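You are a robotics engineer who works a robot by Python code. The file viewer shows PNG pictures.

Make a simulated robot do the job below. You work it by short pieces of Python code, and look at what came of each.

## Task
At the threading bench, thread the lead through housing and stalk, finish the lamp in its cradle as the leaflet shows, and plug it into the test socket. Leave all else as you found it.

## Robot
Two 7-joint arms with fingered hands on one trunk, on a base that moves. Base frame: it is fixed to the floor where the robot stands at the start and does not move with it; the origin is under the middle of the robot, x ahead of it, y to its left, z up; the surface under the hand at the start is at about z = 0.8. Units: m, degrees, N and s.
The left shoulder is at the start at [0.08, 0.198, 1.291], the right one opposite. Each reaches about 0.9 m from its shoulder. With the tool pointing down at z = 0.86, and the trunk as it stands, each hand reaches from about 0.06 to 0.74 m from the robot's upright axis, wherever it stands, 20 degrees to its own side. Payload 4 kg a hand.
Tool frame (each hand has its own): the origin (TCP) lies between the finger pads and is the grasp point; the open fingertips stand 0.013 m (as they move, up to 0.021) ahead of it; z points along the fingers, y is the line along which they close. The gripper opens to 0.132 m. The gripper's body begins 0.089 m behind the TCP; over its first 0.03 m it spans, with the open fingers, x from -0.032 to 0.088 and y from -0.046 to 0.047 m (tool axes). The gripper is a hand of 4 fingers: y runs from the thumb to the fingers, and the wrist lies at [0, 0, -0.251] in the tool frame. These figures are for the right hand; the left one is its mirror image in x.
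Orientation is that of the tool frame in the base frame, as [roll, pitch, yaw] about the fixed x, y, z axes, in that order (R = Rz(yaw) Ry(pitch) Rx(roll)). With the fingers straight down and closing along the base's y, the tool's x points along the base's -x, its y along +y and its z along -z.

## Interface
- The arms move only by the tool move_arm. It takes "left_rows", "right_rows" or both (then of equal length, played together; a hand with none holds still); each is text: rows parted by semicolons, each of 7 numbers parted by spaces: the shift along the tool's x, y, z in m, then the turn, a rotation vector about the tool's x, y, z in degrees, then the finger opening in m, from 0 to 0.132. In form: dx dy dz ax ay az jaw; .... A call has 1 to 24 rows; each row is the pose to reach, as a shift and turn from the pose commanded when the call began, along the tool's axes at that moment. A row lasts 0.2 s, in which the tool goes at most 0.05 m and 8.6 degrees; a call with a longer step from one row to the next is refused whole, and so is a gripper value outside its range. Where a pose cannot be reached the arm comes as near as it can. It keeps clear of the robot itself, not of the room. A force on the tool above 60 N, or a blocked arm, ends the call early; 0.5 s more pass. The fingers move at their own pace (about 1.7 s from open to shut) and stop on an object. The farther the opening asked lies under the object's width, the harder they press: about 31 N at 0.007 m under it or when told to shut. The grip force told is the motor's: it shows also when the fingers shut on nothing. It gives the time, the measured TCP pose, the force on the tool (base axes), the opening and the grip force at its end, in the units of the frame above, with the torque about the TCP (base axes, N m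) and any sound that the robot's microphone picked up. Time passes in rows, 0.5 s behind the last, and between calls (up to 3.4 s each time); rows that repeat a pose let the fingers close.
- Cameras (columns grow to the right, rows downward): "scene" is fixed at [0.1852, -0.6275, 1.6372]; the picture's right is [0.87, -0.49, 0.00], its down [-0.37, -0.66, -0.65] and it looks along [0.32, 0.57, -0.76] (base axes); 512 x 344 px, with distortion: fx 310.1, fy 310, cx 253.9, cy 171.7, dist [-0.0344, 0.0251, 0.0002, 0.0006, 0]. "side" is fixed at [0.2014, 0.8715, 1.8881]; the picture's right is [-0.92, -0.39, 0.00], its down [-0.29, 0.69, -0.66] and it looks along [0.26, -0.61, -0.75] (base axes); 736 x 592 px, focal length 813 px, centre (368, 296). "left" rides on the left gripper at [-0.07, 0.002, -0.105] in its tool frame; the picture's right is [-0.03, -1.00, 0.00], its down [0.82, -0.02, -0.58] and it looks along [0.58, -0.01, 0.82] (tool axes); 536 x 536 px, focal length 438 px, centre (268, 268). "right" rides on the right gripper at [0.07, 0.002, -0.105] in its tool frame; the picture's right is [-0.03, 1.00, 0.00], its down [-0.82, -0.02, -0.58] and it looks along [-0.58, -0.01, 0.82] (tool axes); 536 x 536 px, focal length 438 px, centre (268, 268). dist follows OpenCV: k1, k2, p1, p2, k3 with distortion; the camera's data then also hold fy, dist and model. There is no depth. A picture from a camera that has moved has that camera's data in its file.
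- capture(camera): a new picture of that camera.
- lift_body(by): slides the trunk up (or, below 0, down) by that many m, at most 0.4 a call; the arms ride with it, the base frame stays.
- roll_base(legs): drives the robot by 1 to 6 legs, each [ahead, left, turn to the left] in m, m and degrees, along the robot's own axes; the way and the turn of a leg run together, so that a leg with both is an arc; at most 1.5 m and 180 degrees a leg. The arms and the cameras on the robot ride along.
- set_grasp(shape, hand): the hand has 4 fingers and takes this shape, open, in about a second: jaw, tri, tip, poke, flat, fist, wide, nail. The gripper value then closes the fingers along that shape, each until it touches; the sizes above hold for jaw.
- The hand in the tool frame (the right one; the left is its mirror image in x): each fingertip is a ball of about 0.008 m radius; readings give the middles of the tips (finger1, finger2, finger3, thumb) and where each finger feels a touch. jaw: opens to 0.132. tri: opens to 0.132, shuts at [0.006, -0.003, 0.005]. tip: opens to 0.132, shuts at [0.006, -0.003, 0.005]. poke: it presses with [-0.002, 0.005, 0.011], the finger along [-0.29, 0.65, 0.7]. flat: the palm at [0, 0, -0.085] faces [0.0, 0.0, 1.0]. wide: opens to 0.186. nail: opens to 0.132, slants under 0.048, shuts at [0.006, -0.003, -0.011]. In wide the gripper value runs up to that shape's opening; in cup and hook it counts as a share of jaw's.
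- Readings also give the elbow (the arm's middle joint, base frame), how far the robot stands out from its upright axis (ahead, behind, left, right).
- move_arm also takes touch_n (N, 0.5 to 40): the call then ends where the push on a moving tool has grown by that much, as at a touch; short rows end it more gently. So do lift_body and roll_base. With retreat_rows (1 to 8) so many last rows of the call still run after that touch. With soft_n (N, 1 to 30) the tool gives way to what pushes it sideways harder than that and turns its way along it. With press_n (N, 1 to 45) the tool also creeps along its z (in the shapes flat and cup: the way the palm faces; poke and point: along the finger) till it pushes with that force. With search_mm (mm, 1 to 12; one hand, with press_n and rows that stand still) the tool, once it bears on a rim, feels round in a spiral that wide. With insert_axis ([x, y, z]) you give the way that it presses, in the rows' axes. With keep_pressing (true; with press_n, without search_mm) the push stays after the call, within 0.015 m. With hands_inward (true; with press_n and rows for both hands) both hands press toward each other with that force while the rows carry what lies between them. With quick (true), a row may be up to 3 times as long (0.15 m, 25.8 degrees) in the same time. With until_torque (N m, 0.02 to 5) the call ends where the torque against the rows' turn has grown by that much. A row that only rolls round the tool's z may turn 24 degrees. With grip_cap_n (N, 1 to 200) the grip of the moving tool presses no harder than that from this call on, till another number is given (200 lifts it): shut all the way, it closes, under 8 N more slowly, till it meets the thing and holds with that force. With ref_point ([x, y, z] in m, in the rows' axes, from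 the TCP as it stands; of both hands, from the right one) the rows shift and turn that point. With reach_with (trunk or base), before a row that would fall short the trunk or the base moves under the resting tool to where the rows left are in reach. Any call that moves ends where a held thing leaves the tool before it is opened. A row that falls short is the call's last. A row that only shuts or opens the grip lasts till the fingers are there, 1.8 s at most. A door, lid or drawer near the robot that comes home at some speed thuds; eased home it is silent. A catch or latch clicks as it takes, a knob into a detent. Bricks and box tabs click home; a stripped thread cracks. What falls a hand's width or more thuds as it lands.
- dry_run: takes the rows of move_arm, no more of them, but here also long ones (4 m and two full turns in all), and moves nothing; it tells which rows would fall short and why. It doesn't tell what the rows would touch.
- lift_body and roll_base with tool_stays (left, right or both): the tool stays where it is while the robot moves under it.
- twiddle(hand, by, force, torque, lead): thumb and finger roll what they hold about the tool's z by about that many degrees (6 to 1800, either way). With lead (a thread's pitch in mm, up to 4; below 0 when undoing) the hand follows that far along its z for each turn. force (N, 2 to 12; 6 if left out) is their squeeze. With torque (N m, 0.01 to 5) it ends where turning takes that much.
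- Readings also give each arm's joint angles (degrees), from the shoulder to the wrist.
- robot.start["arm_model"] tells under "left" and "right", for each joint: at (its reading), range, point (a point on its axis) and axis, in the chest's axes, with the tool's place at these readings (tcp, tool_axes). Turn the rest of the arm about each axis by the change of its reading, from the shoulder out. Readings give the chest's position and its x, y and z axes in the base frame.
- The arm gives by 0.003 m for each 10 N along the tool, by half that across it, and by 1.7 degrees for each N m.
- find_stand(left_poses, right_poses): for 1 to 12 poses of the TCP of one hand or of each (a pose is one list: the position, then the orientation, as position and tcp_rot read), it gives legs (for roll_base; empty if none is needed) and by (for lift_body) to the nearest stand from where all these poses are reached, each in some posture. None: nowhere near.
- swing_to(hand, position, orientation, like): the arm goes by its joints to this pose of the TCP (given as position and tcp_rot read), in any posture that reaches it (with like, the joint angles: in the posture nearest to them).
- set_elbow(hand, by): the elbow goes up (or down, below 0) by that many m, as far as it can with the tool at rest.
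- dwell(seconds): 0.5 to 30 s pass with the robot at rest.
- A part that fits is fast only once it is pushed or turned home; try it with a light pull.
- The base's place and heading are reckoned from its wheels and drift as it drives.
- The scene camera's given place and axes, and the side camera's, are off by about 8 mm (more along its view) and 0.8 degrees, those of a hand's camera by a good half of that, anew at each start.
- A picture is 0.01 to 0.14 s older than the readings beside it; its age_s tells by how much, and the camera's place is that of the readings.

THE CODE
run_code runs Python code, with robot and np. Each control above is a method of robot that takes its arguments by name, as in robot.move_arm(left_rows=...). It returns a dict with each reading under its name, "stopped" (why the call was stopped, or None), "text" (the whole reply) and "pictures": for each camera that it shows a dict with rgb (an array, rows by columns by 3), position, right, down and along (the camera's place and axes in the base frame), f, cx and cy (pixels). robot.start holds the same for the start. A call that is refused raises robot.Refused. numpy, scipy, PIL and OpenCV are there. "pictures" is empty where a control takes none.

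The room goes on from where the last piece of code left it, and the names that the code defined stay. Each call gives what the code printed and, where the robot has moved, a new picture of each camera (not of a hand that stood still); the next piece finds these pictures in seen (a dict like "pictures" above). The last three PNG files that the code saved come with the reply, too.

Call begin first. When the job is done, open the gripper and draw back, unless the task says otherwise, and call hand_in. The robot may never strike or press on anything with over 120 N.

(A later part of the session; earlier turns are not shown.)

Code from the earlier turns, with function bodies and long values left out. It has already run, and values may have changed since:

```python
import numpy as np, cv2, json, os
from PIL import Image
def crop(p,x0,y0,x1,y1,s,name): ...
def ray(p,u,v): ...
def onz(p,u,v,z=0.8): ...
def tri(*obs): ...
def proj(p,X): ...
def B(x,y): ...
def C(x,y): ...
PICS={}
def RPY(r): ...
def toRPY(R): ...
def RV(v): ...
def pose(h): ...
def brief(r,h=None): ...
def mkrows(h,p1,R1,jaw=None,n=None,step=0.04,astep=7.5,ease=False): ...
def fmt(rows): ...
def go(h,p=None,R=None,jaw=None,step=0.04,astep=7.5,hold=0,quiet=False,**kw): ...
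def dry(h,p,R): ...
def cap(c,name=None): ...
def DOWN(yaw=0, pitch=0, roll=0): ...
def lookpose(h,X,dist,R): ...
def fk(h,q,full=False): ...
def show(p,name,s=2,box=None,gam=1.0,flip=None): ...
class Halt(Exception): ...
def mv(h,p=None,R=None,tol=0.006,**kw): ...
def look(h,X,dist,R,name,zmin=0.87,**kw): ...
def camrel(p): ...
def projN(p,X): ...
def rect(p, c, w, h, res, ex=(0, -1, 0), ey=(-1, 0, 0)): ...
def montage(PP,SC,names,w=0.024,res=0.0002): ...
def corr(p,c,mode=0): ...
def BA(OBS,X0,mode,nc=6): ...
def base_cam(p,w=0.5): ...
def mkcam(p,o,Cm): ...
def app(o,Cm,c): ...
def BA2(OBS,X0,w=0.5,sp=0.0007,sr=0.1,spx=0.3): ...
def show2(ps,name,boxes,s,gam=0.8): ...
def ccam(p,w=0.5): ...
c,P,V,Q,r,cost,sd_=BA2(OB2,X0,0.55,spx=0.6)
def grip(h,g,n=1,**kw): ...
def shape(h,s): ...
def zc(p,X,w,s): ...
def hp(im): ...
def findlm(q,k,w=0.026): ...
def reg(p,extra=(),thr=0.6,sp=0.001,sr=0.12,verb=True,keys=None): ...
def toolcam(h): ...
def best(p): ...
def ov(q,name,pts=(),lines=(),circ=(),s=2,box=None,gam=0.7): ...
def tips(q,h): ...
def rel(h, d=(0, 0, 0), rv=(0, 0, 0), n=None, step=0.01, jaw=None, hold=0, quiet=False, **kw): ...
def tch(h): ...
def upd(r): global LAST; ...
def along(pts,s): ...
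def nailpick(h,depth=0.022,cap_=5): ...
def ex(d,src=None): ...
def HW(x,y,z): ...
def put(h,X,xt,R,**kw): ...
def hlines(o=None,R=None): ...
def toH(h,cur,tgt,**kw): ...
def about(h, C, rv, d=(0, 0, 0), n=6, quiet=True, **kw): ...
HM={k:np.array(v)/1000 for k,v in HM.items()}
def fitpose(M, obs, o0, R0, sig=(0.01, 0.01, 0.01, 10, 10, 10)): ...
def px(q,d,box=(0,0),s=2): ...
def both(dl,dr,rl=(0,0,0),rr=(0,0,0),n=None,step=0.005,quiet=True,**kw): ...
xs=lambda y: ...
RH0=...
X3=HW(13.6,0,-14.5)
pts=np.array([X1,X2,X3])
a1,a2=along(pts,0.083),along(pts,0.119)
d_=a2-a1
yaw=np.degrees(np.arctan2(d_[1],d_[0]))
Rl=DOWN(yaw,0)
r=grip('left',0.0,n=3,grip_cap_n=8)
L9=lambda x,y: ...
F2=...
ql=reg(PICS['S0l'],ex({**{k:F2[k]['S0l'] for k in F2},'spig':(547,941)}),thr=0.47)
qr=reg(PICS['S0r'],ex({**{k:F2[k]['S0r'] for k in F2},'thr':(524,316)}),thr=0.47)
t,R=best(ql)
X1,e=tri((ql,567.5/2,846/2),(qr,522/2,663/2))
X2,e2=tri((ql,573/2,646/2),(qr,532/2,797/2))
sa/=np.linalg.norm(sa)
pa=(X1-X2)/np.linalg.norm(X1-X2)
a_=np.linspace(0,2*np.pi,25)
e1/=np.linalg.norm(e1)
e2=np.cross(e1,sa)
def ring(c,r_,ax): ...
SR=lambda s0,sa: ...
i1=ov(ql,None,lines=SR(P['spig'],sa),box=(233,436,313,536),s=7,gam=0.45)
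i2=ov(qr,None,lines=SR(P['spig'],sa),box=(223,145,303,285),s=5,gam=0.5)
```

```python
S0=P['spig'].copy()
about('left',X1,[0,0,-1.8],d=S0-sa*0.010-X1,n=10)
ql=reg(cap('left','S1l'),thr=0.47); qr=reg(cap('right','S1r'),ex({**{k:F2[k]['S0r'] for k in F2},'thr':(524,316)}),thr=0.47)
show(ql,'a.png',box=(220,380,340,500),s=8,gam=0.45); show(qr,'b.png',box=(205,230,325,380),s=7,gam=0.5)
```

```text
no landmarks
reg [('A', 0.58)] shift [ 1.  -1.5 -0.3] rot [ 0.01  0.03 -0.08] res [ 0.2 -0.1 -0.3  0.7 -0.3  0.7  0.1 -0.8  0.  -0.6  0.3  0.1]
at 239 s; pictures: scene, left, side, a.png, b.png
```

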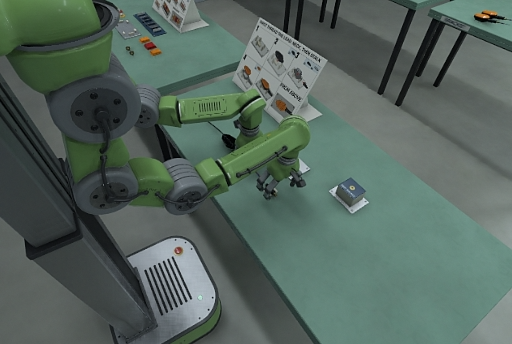

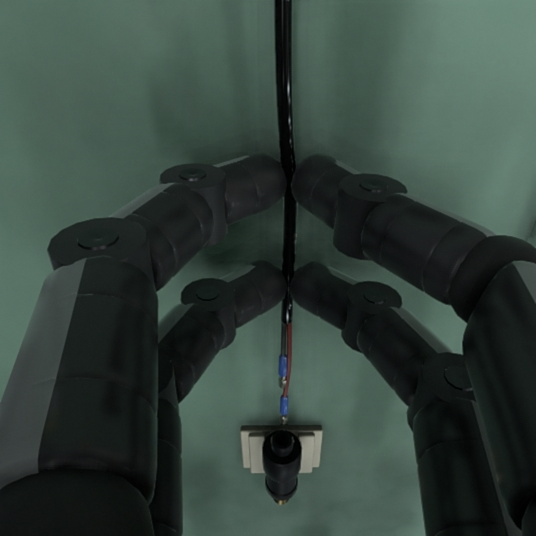

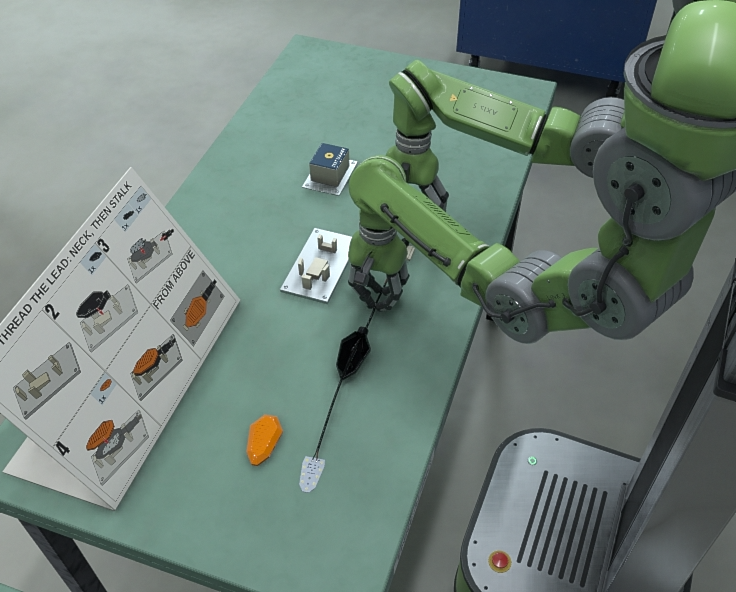

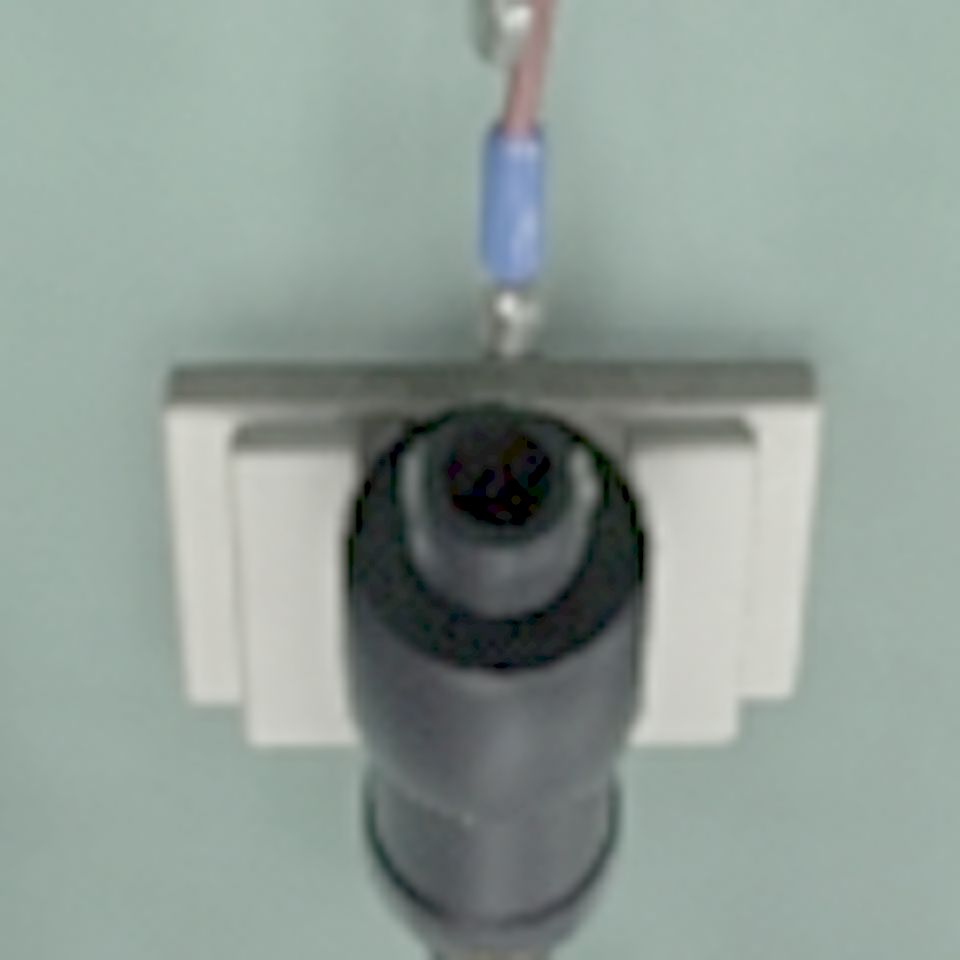

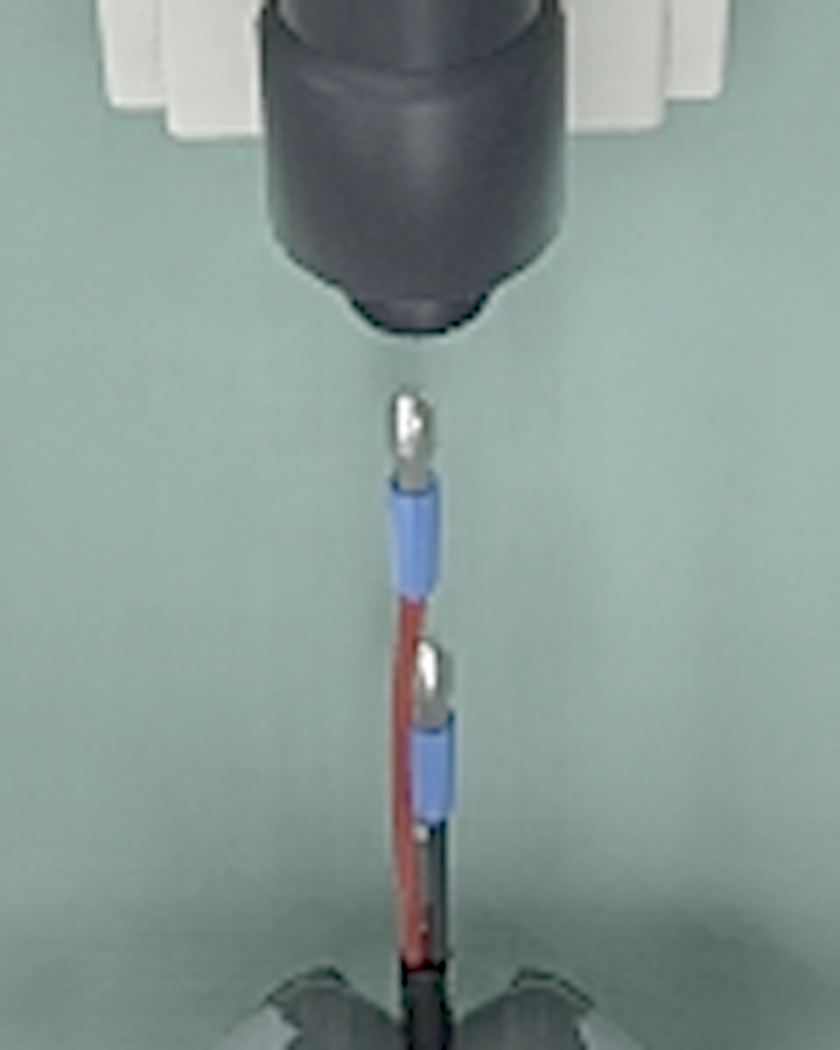

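```python
def exb(d,box,s): return [(P[k],np.array(v)/s+np.array(box[:2])) for k,v in d.items()]
ql=reg(PICS['S1l'],exb({'r-+':(165,406),'r++':(822,402),'r--':(189,703),'r+-':(795,695),'spig':(499,473)},(220,380),8),thr=0.47)
X1,e=tri((ql,220+511/8,380+362/8),(qr,205+410/7,230+393/7)); d=X1-S0; print(e,'along',d@sa,'side',d@e1,'up',d@e2)
ims=[]
rel('left',-(d@e1)*e1-(d@e2)*e2+sa*0.006,step=0.002,quiet=True)
ims.append(ov(ccam(cap('left')),None,box=(230,370,330,500),s=3.5,gam=0.45))
rel('left',sa*0.008,step=0.0015,quiet=True)
ims.append(ov(ccam(cap('left')),None,box=(230,370,330,500),s=3.5,gam=0.45))
rel('left',sa*0.008,step=0.0015,quiet=True)
ims.append(ov(ccam(cap('left')),None,box=(230,370,330,500),s=3.5,gam=0.45))
Image.fromarray(np.hstack(ims)).save('a.png')
q=dict(qr);q['rgb']=cap('right')['rgb']; ov(q,'b.png',lines=SR(S0,sa),box=(205,140,325,380),s=4,gam=0.5); brief({},'left')
```

```text
reg [] shift [ 1.6  0.1 -0.2] rot [ 0.06  0.04 -0.  ] res [-0.1  0.2  0.1  0.  -0.1 -0.4 -0.2 -0.1  0.4  0.2]
[0.03, 0.03] along -0.009933008943813633 side -0.00038376059314341077 up -0.0007008412608960125
left p [0.562, -0.0128, 0.8211] r [179.9, 0.0, -88.4] F [0.6, 0.5, -0.3] T [0.0, 0.03, -0.02] gap 0.0 gf 8.2 j [-28.9, 3.9, 28.1, 62.6, 141.2, 116.4, -8.7]
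  t None stopped None
at 244 s; pictures: scene, left, side, a.png, b.png
```

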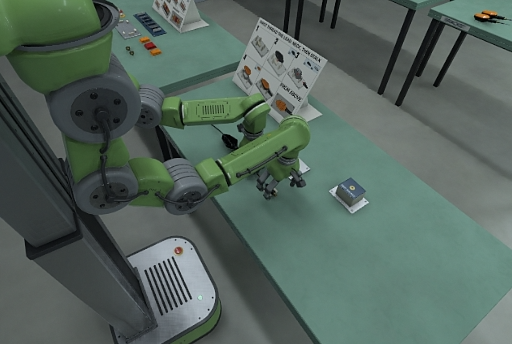

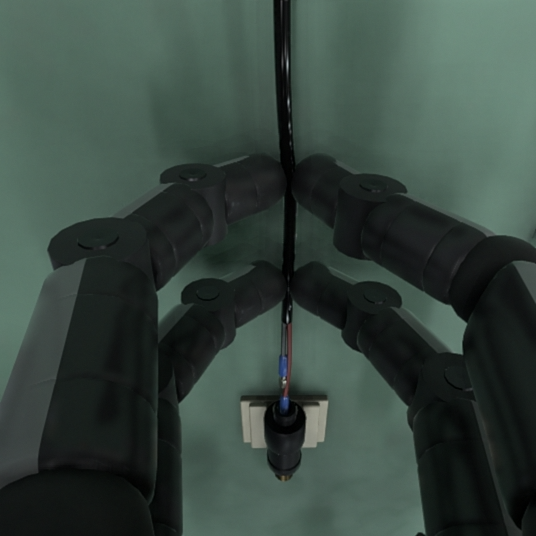

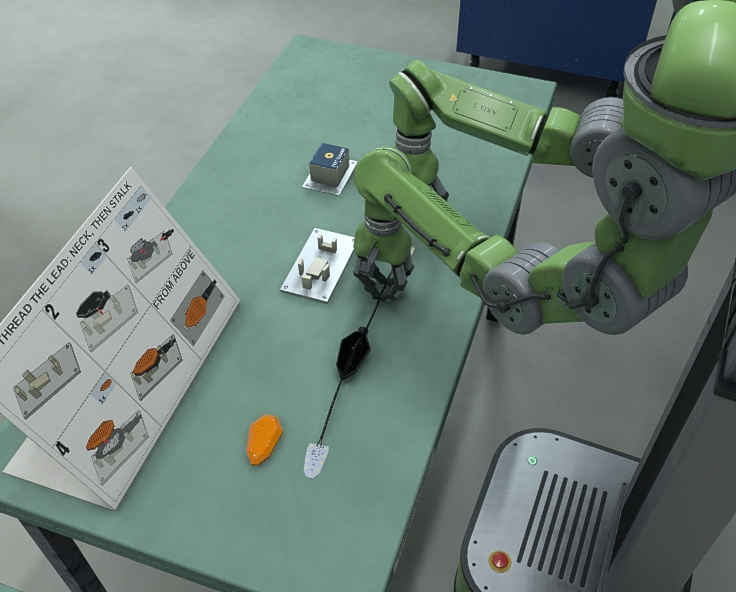

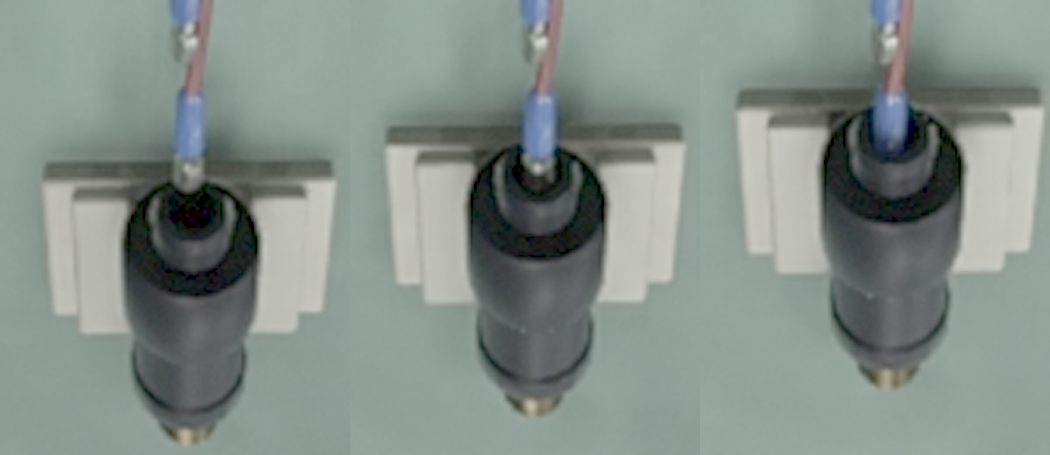

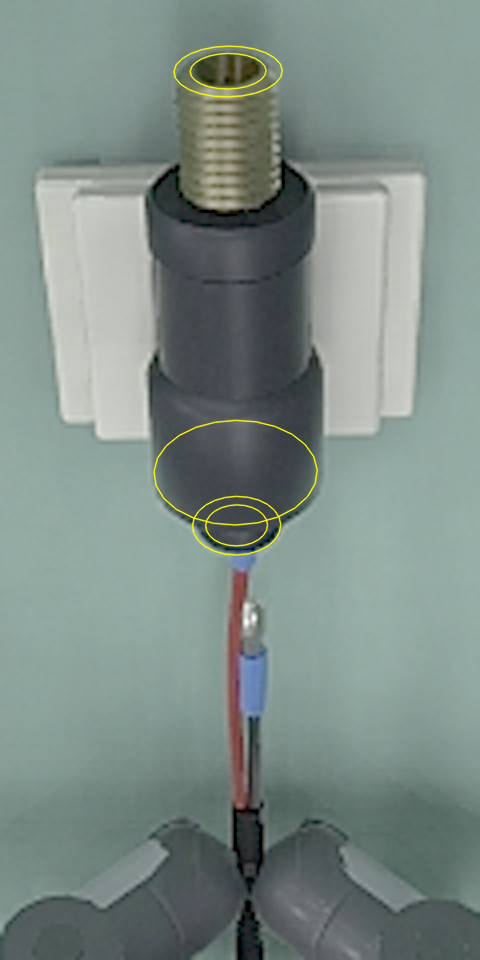

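```python
mv('right',[0.575,-0.205,0.86],DOWN(94,-10),step=0.02)
qr=ccam(cap('right')); ims=[]
for i in range(3):
    rel('left',sa*0.015,step=0.0015,quiet=True)
    q=dict(qr);q['rgb']=cap('right')['rgb']; ims.append(ov(q,None,lines=SR(S0,sa),box=(215,230,315,450),s=3.5,gam=0.5))
Image.fromarray(np.hstack(ims)).save('a.png'); brief({},'left'); tch('left')
show(cap('left'),'b.png',box=(220,250,360,450),s=5,gam=0.45)
```

```text
left p [0.5657, -0.0567, 0.8203] r [179.9, 0.1, -88.4] F [-0.2, 0.2, 0.0] T [0.0, 0.01, 0.02] gap 0.0 gf 8.5 j [-33.5, 10.6, 24.6, 57.6, 142.6, 113.6, -2.7]
  t None stopped None 
  tips [[-0.0185, 0.0098, 0.0056], [0.0179, 0.0079, 0.0059], [0.0177, -0.0084, 0.0062], [-0.0185, -0.0058, 0.0061]] touch [None, [0.0187, 0.0016, 0.0059], [0.019, -0.0022, 0.0058], None]
at 252 s; pictures: scene, right, left, side, a.png, b.png
```

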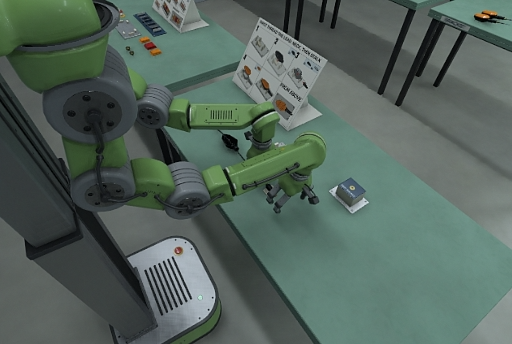

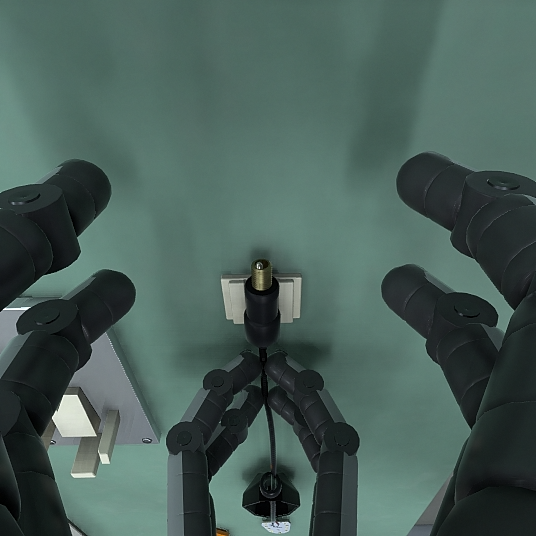

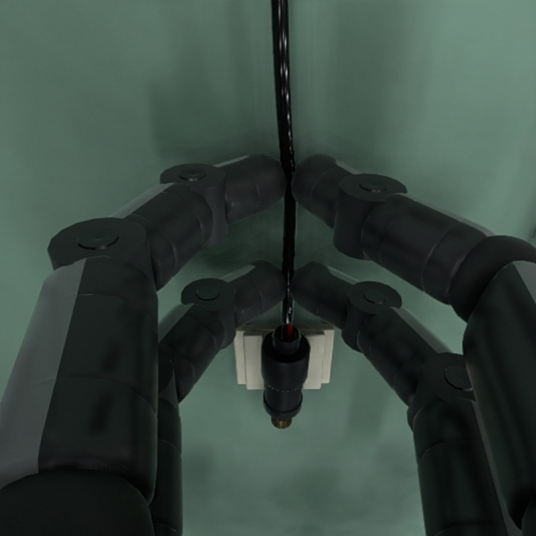

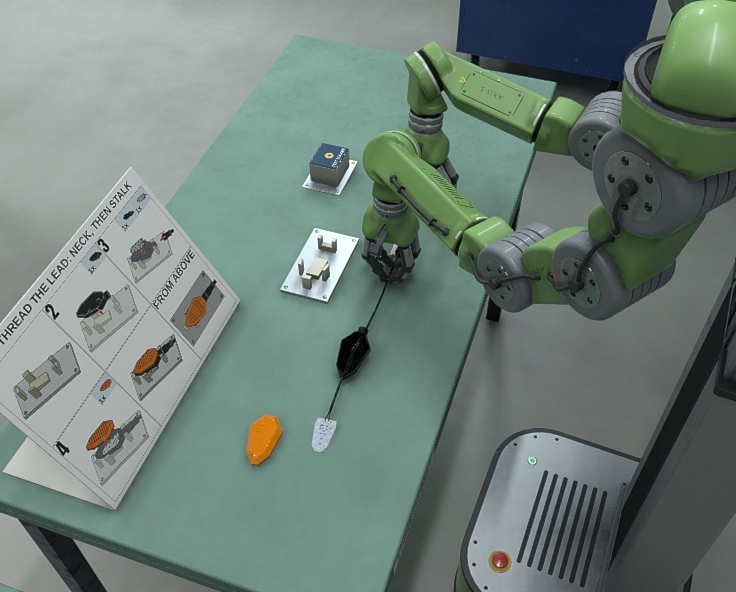

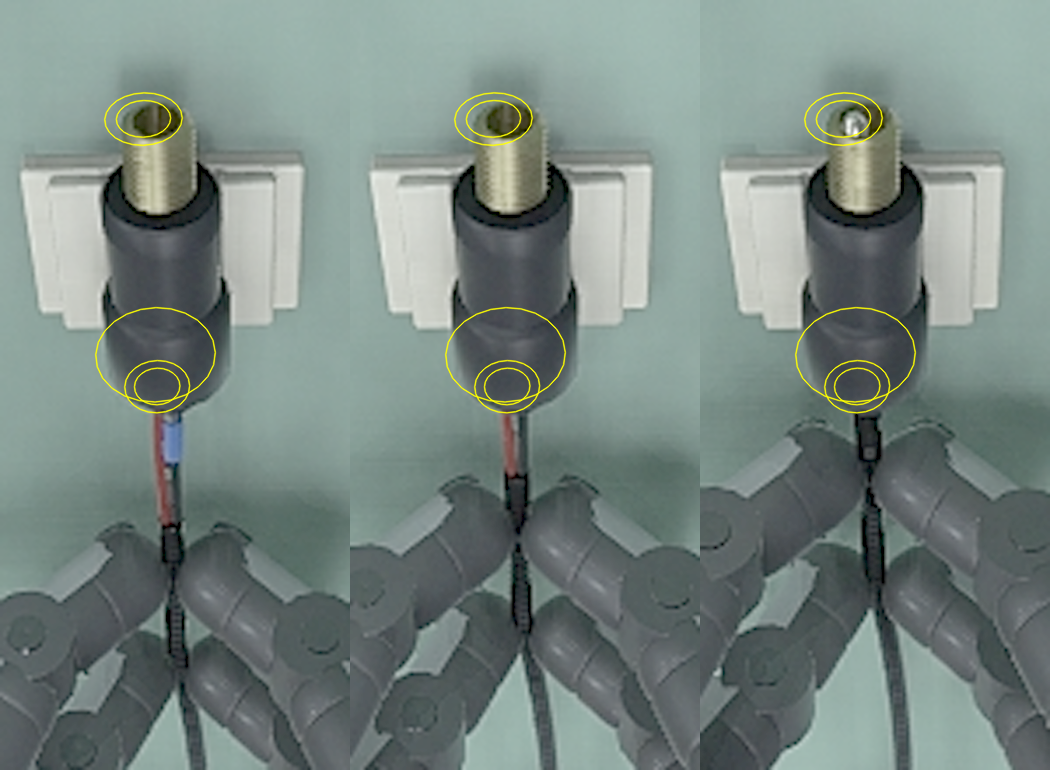

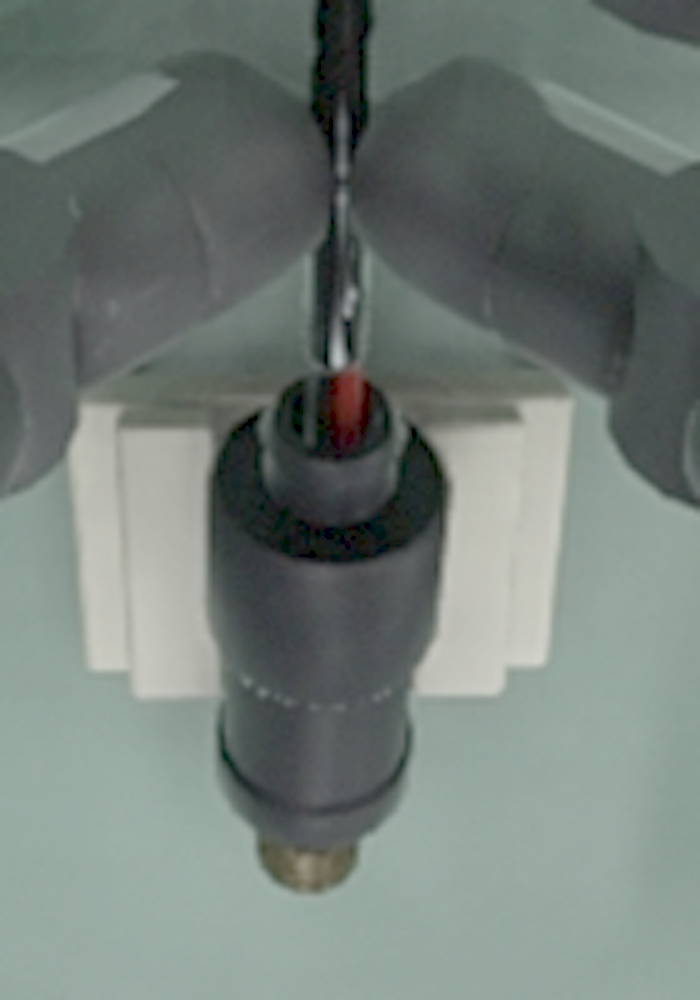

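```python
rel('left',sa*0.0125+[-0.0007,0,0],step=0.0015,quiet=True)
ims=[]
q=dict(qr);q['rgb']=cap('right')['rgb']; ims.append(ov(q,None,box=(215,190,315,450),s=3.5,gam=0.5))
grip('left',0.016)
rel('left',-sa*0.026+[-0.0008,0,0.0005],step=0.004,quiet=True)
q=dict(qr);q['rgb']=cap('right')['rgb']; ims.append(ov(q,None,box=(215,190,315,450),s=3.5,gam=0.5))
Image.fromarray(np.hstack(ims)).save('a.png'); brief({},'left')
show(cap('left'),'b.png',gam=0.5)
```

```text
left p [0.564, -0.0432, 0.8205] r [179.9, 0.0, -88.4] F [-0.1, -0.1, 0.7] T [0.01, -0.04, 0.01] gap 0.0171 gf 0.0 j [-32.2, 8.3, 25.8, 59.4, 142.1, 114.6, -4.4]
  t None stopped None
at 257 s; pictures: scene, left, side, a.png, b.png
```

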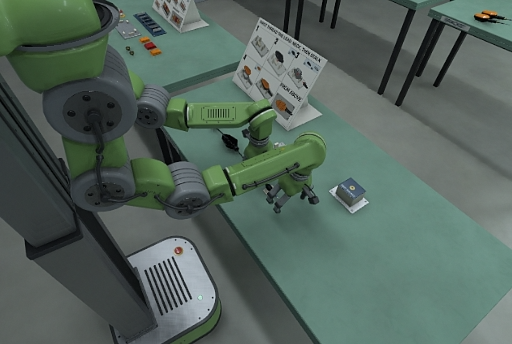

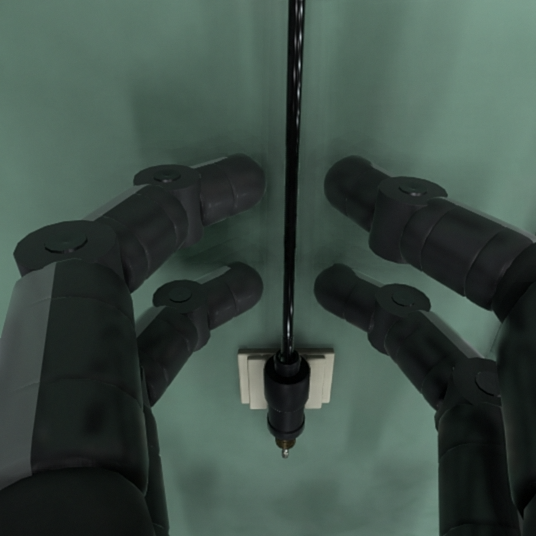

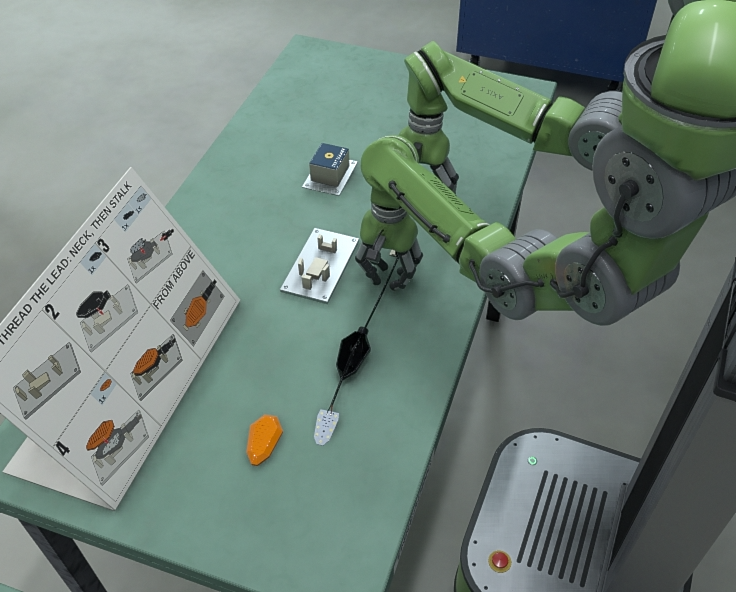

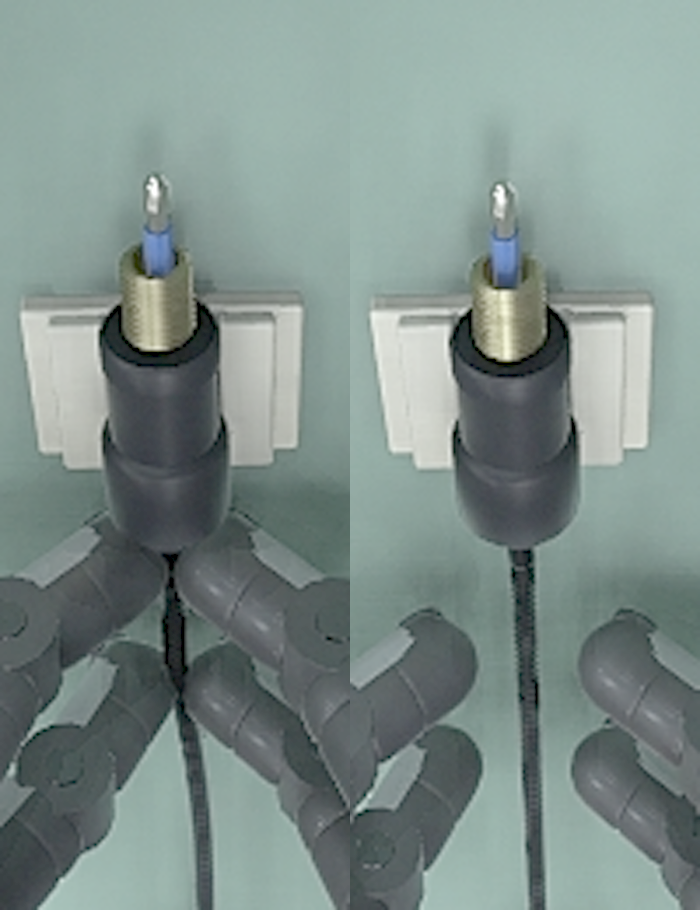

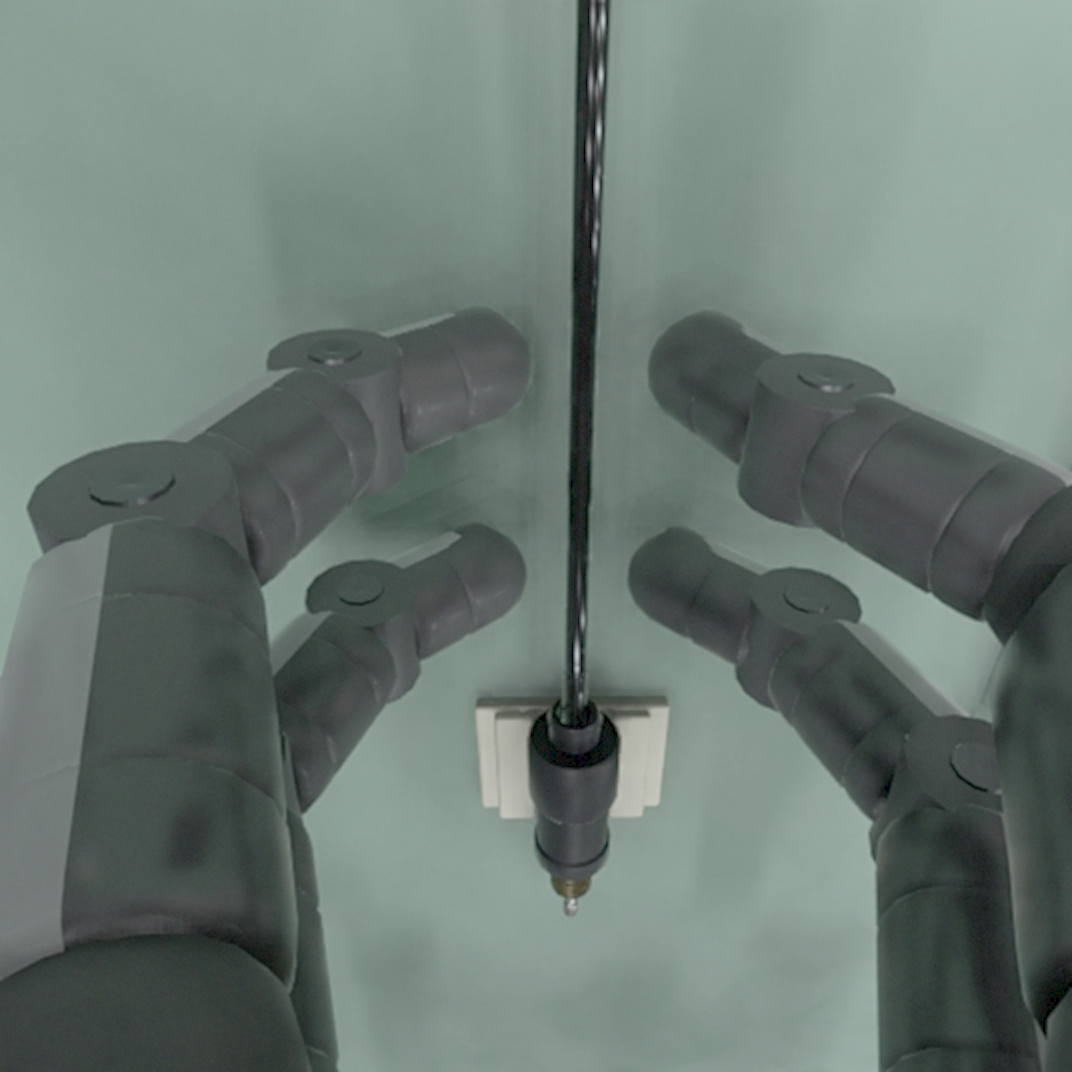

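```python
rel('left',[0,0,-0.002],quiet=True)
r=grip('left',0.0,n=3,grip_cap_n=8); tch('left')
rel('left',np.array([sa[0],sa[1],0])*0.024,step=0.0015,quiet=True)
q=dict(qr);q['rgb']=cap('right')['rgb']; ov(q,'a.png',box=(195,130,335,450),s=3.3,gam=0.5)
show(cap('left'),'b.png',gam=0.5); show(cap('side'),'c.png',box=(270,200,450,470),s=4)
```

```text
tips [[-0.019, 0.01, 0.0071], [0.0183, 0.0076, 0.0071], [0.0172, -0.0077, 0.0066], [-0.0183, -0.0049, 0.0071]] touch None
at 263 s; pictures: scene, left, side, a.png, b.png, c.png
```

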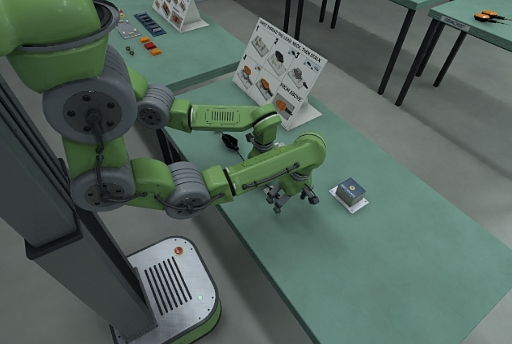

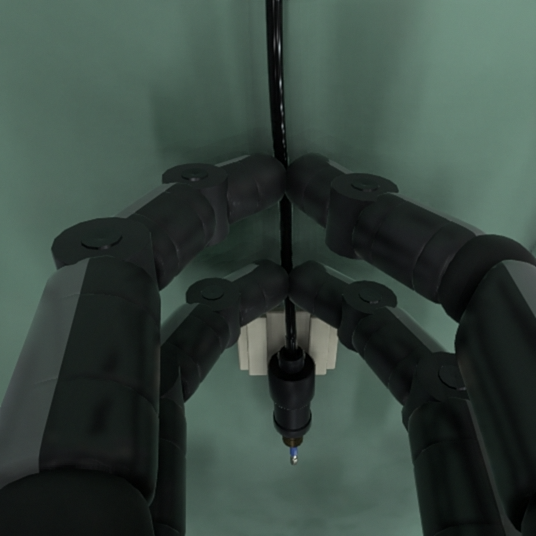

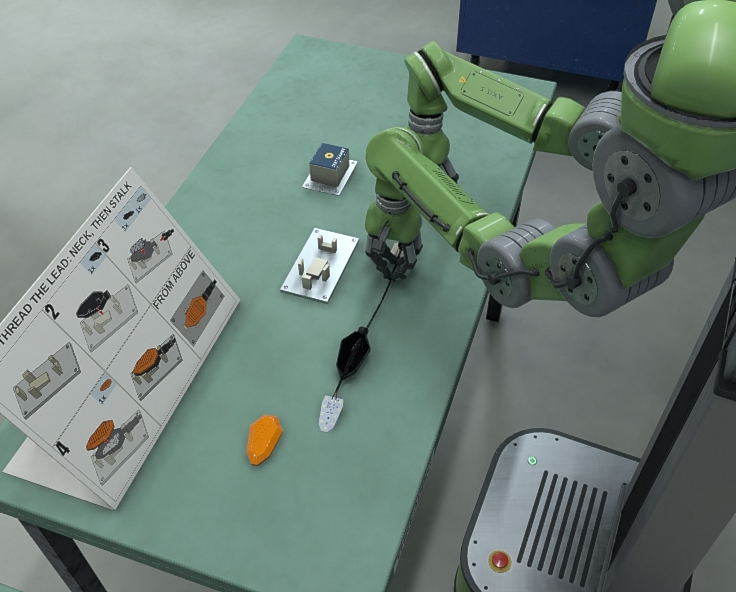

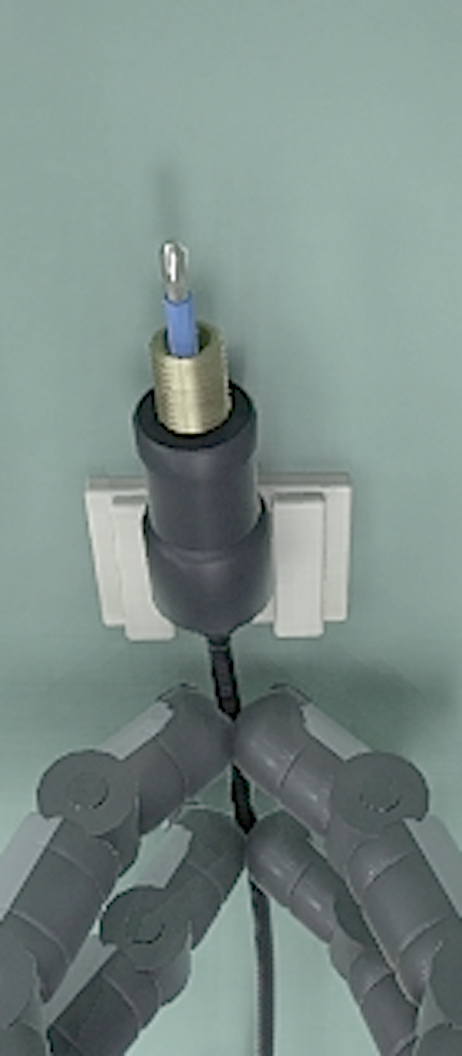

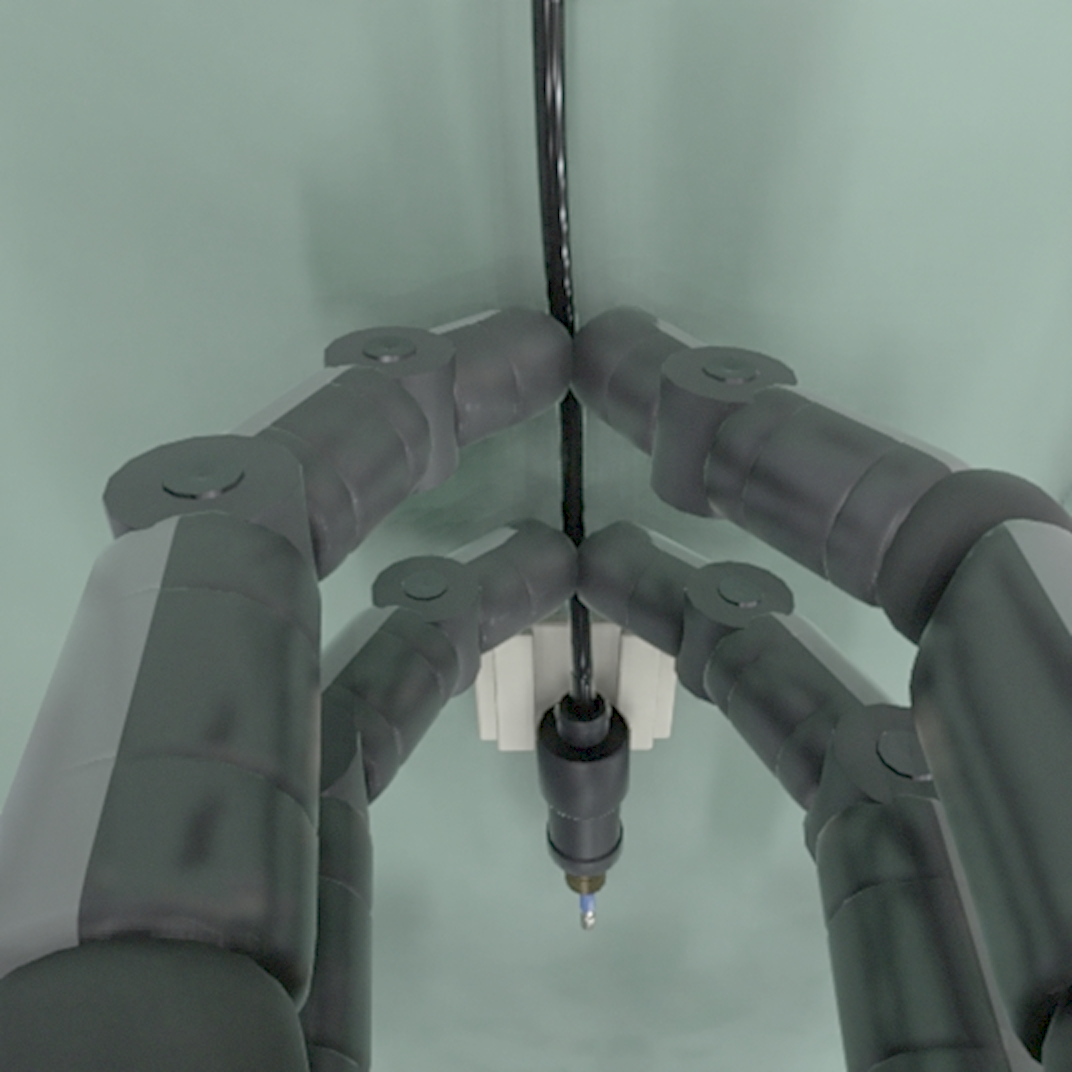

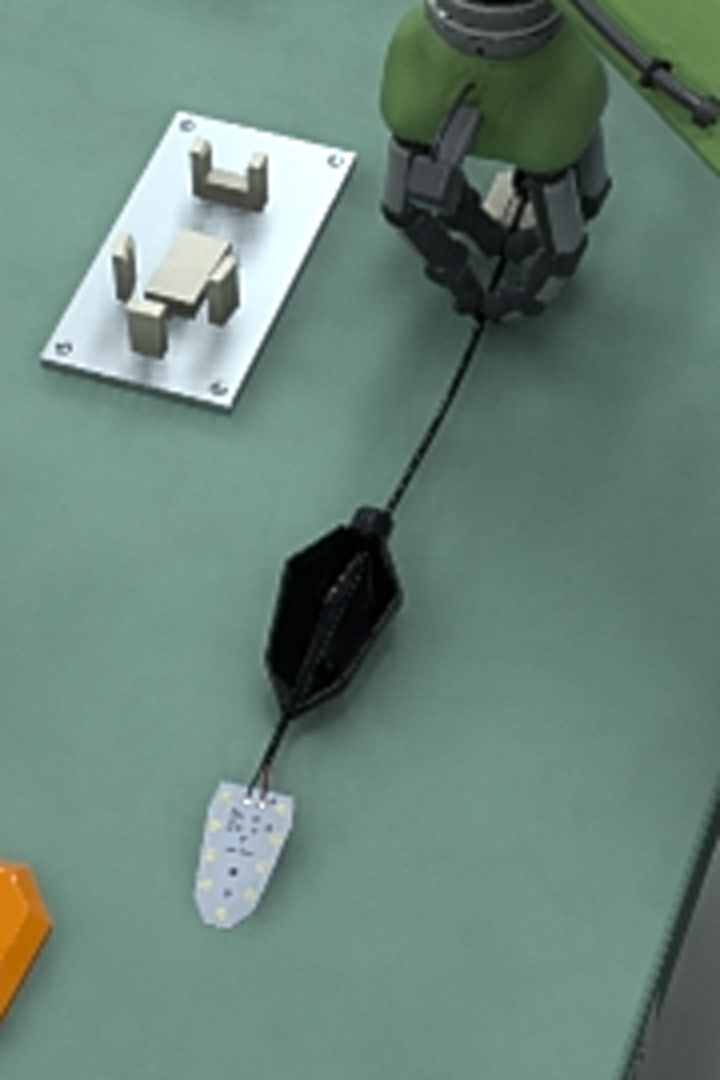

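```python
pl_=cap('left');pr_=cap('right')
ql=reg(pl_,ex({'r--':(481,738),'r+-':(670,736)}),thr=0.47)
qr=reg(pr_,exb({'r+-':(86,489),'r--':(352,485),'r++':(103,626),'r-+':(346,620)},(195,130),3.3),thr=0.47)
X1,e=tri((ql,588/2,928/2),(qr,195+173/3.3,130+243/3.3)); print(X1,e)
SM={'spig':np.zeros(3),'thr':np.array([0.056,0,0]),'tip':np.array([0.074,0,0])}
def frame(ax):
    ax=ax/np.linalg.norm(ax);y=np.cross([0,0,1.],ax);y/=np.linalg.norm(y);return np.array([ax,y,np.cross(ax,y)]).T
So,RS=fitpose(SM,[(ql,'spig',(583/2,708/2)),(qr,'thr',(195+184/3.3,130+342/3.3)),(ql,'tip',(588/2,928/2)),(qr,'tip',(195+173/3.3,130+243/3.3))],S0+sa*0.022,frame(sa),sig=(.01,.01,.01,10,10,10))
print(RS[:,0],So+RS[:,0]*0.056)
i1=ov(ql,None,lines=SR(So,RS[:,0]),box=(243,330,343,480),s=5,gam=0.45); i2=ov(qr,None,lines=SR(So,RS[:,0]),box=(205,190,305,340),s=5,gam=0.5)
Image.fromarray(np.hstack([i1,i2])).save('a.png'); print(best(ql)[0])
```

```text
reg [] shift [ 0.6  0.3 -0.4] rot [ 0.02  0.03 -0.01] res [ 0. -0.  0. -0.]
reg [('A', 0.56), ('B', 0.53)] shift [ 1.9 -0.4 -0.3] rot [-0.05  0.   -0.16] res [-0.4  0.3 -0.2 -0.3  0.3 -1.   0.   0.5  0.1  0.2  0.1  0.1]
[ 0.5779 -0.1898  0.8151] [0.01, 0.01]
fit [ 0.5704 -0.1171  0.8143] [  0.03  -0.34 -84.05] res [ 0.  -0.5  0.4  2.6  0.   0.4 -0.3 -2.5]
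[ 0.1037 -0.9946  0.0059] [ 0.5762 -0.1728  0.8146]
[ 0.5655 -0.0662  0.8193]
at 263 s; pictures: a.png
```

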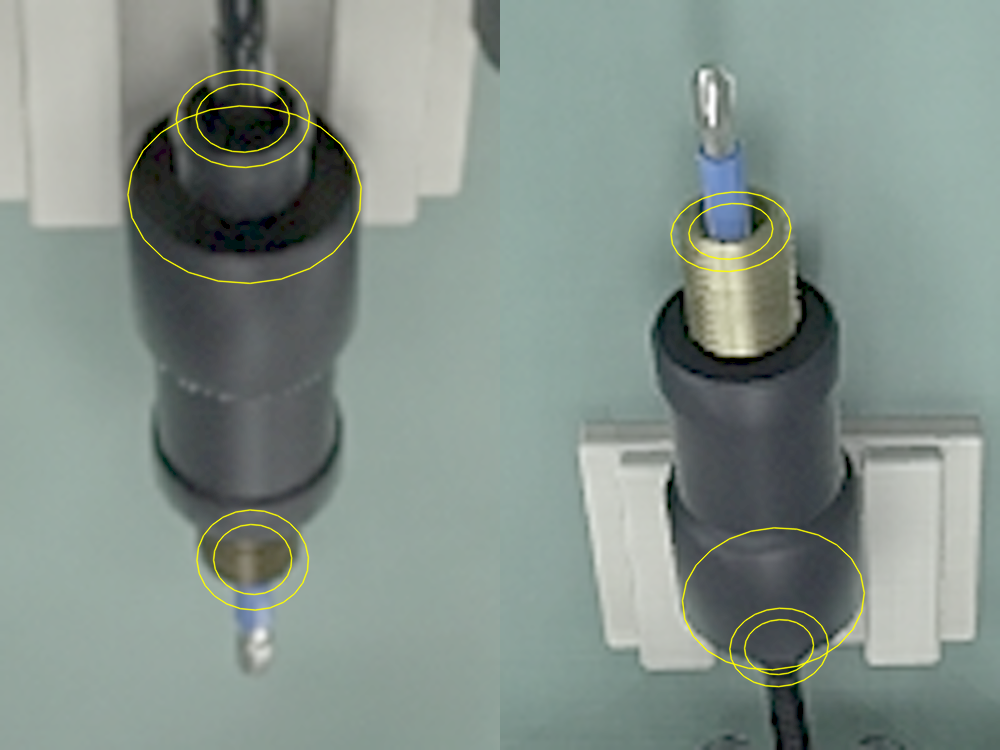

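```python
about('left',So,[0,0,-1.5],d=[S0[0]-So[0],0.019,0],n=10)
rel('left',[0,0,-0.002],quiet=True)
grip('left',0.02)
rel('left',[0,0.0,0.025],step=0.006,quiet=True)
mv('left',[0.5585,0.045,0.85],DOWN(93.8,0),step=0.015)
pl_=cap('left');pr_=cap('right')
ql=reg(pl_,thr=0.47); qr=reg(pr_,exb({'r+-':(86,489),'r--':(352,485),'r++':(103,626),'r-+':(346,620)},(195,130),3.3),thr=0.47)
show(ql,'a.png',gam=0.5); ov(qr,'b.png',lines=SR(S0,sa),box=(205,200,325,400),s=5,gam=0.5)
```

```text
reg [('A', 0.64), ('C', 0.77)] shift [0.6 0.6 0.2] rot [0.04 0.02 0.03] res [ 0.1 -0.  -0.1 -0. ]
reg [('A', 0.51), ('B', 0.47)] shift [ 2.1 -0.4 -0. ] rot [-0.1  -0.   -0.24] res [-0.5  0.1 -0.1 -0.3  0.2 -1.1  0.1  0.6 -0.3  0.1  0.5  0.4]
at 270 s; pictures: scene, left, side, a.png, b.png
```

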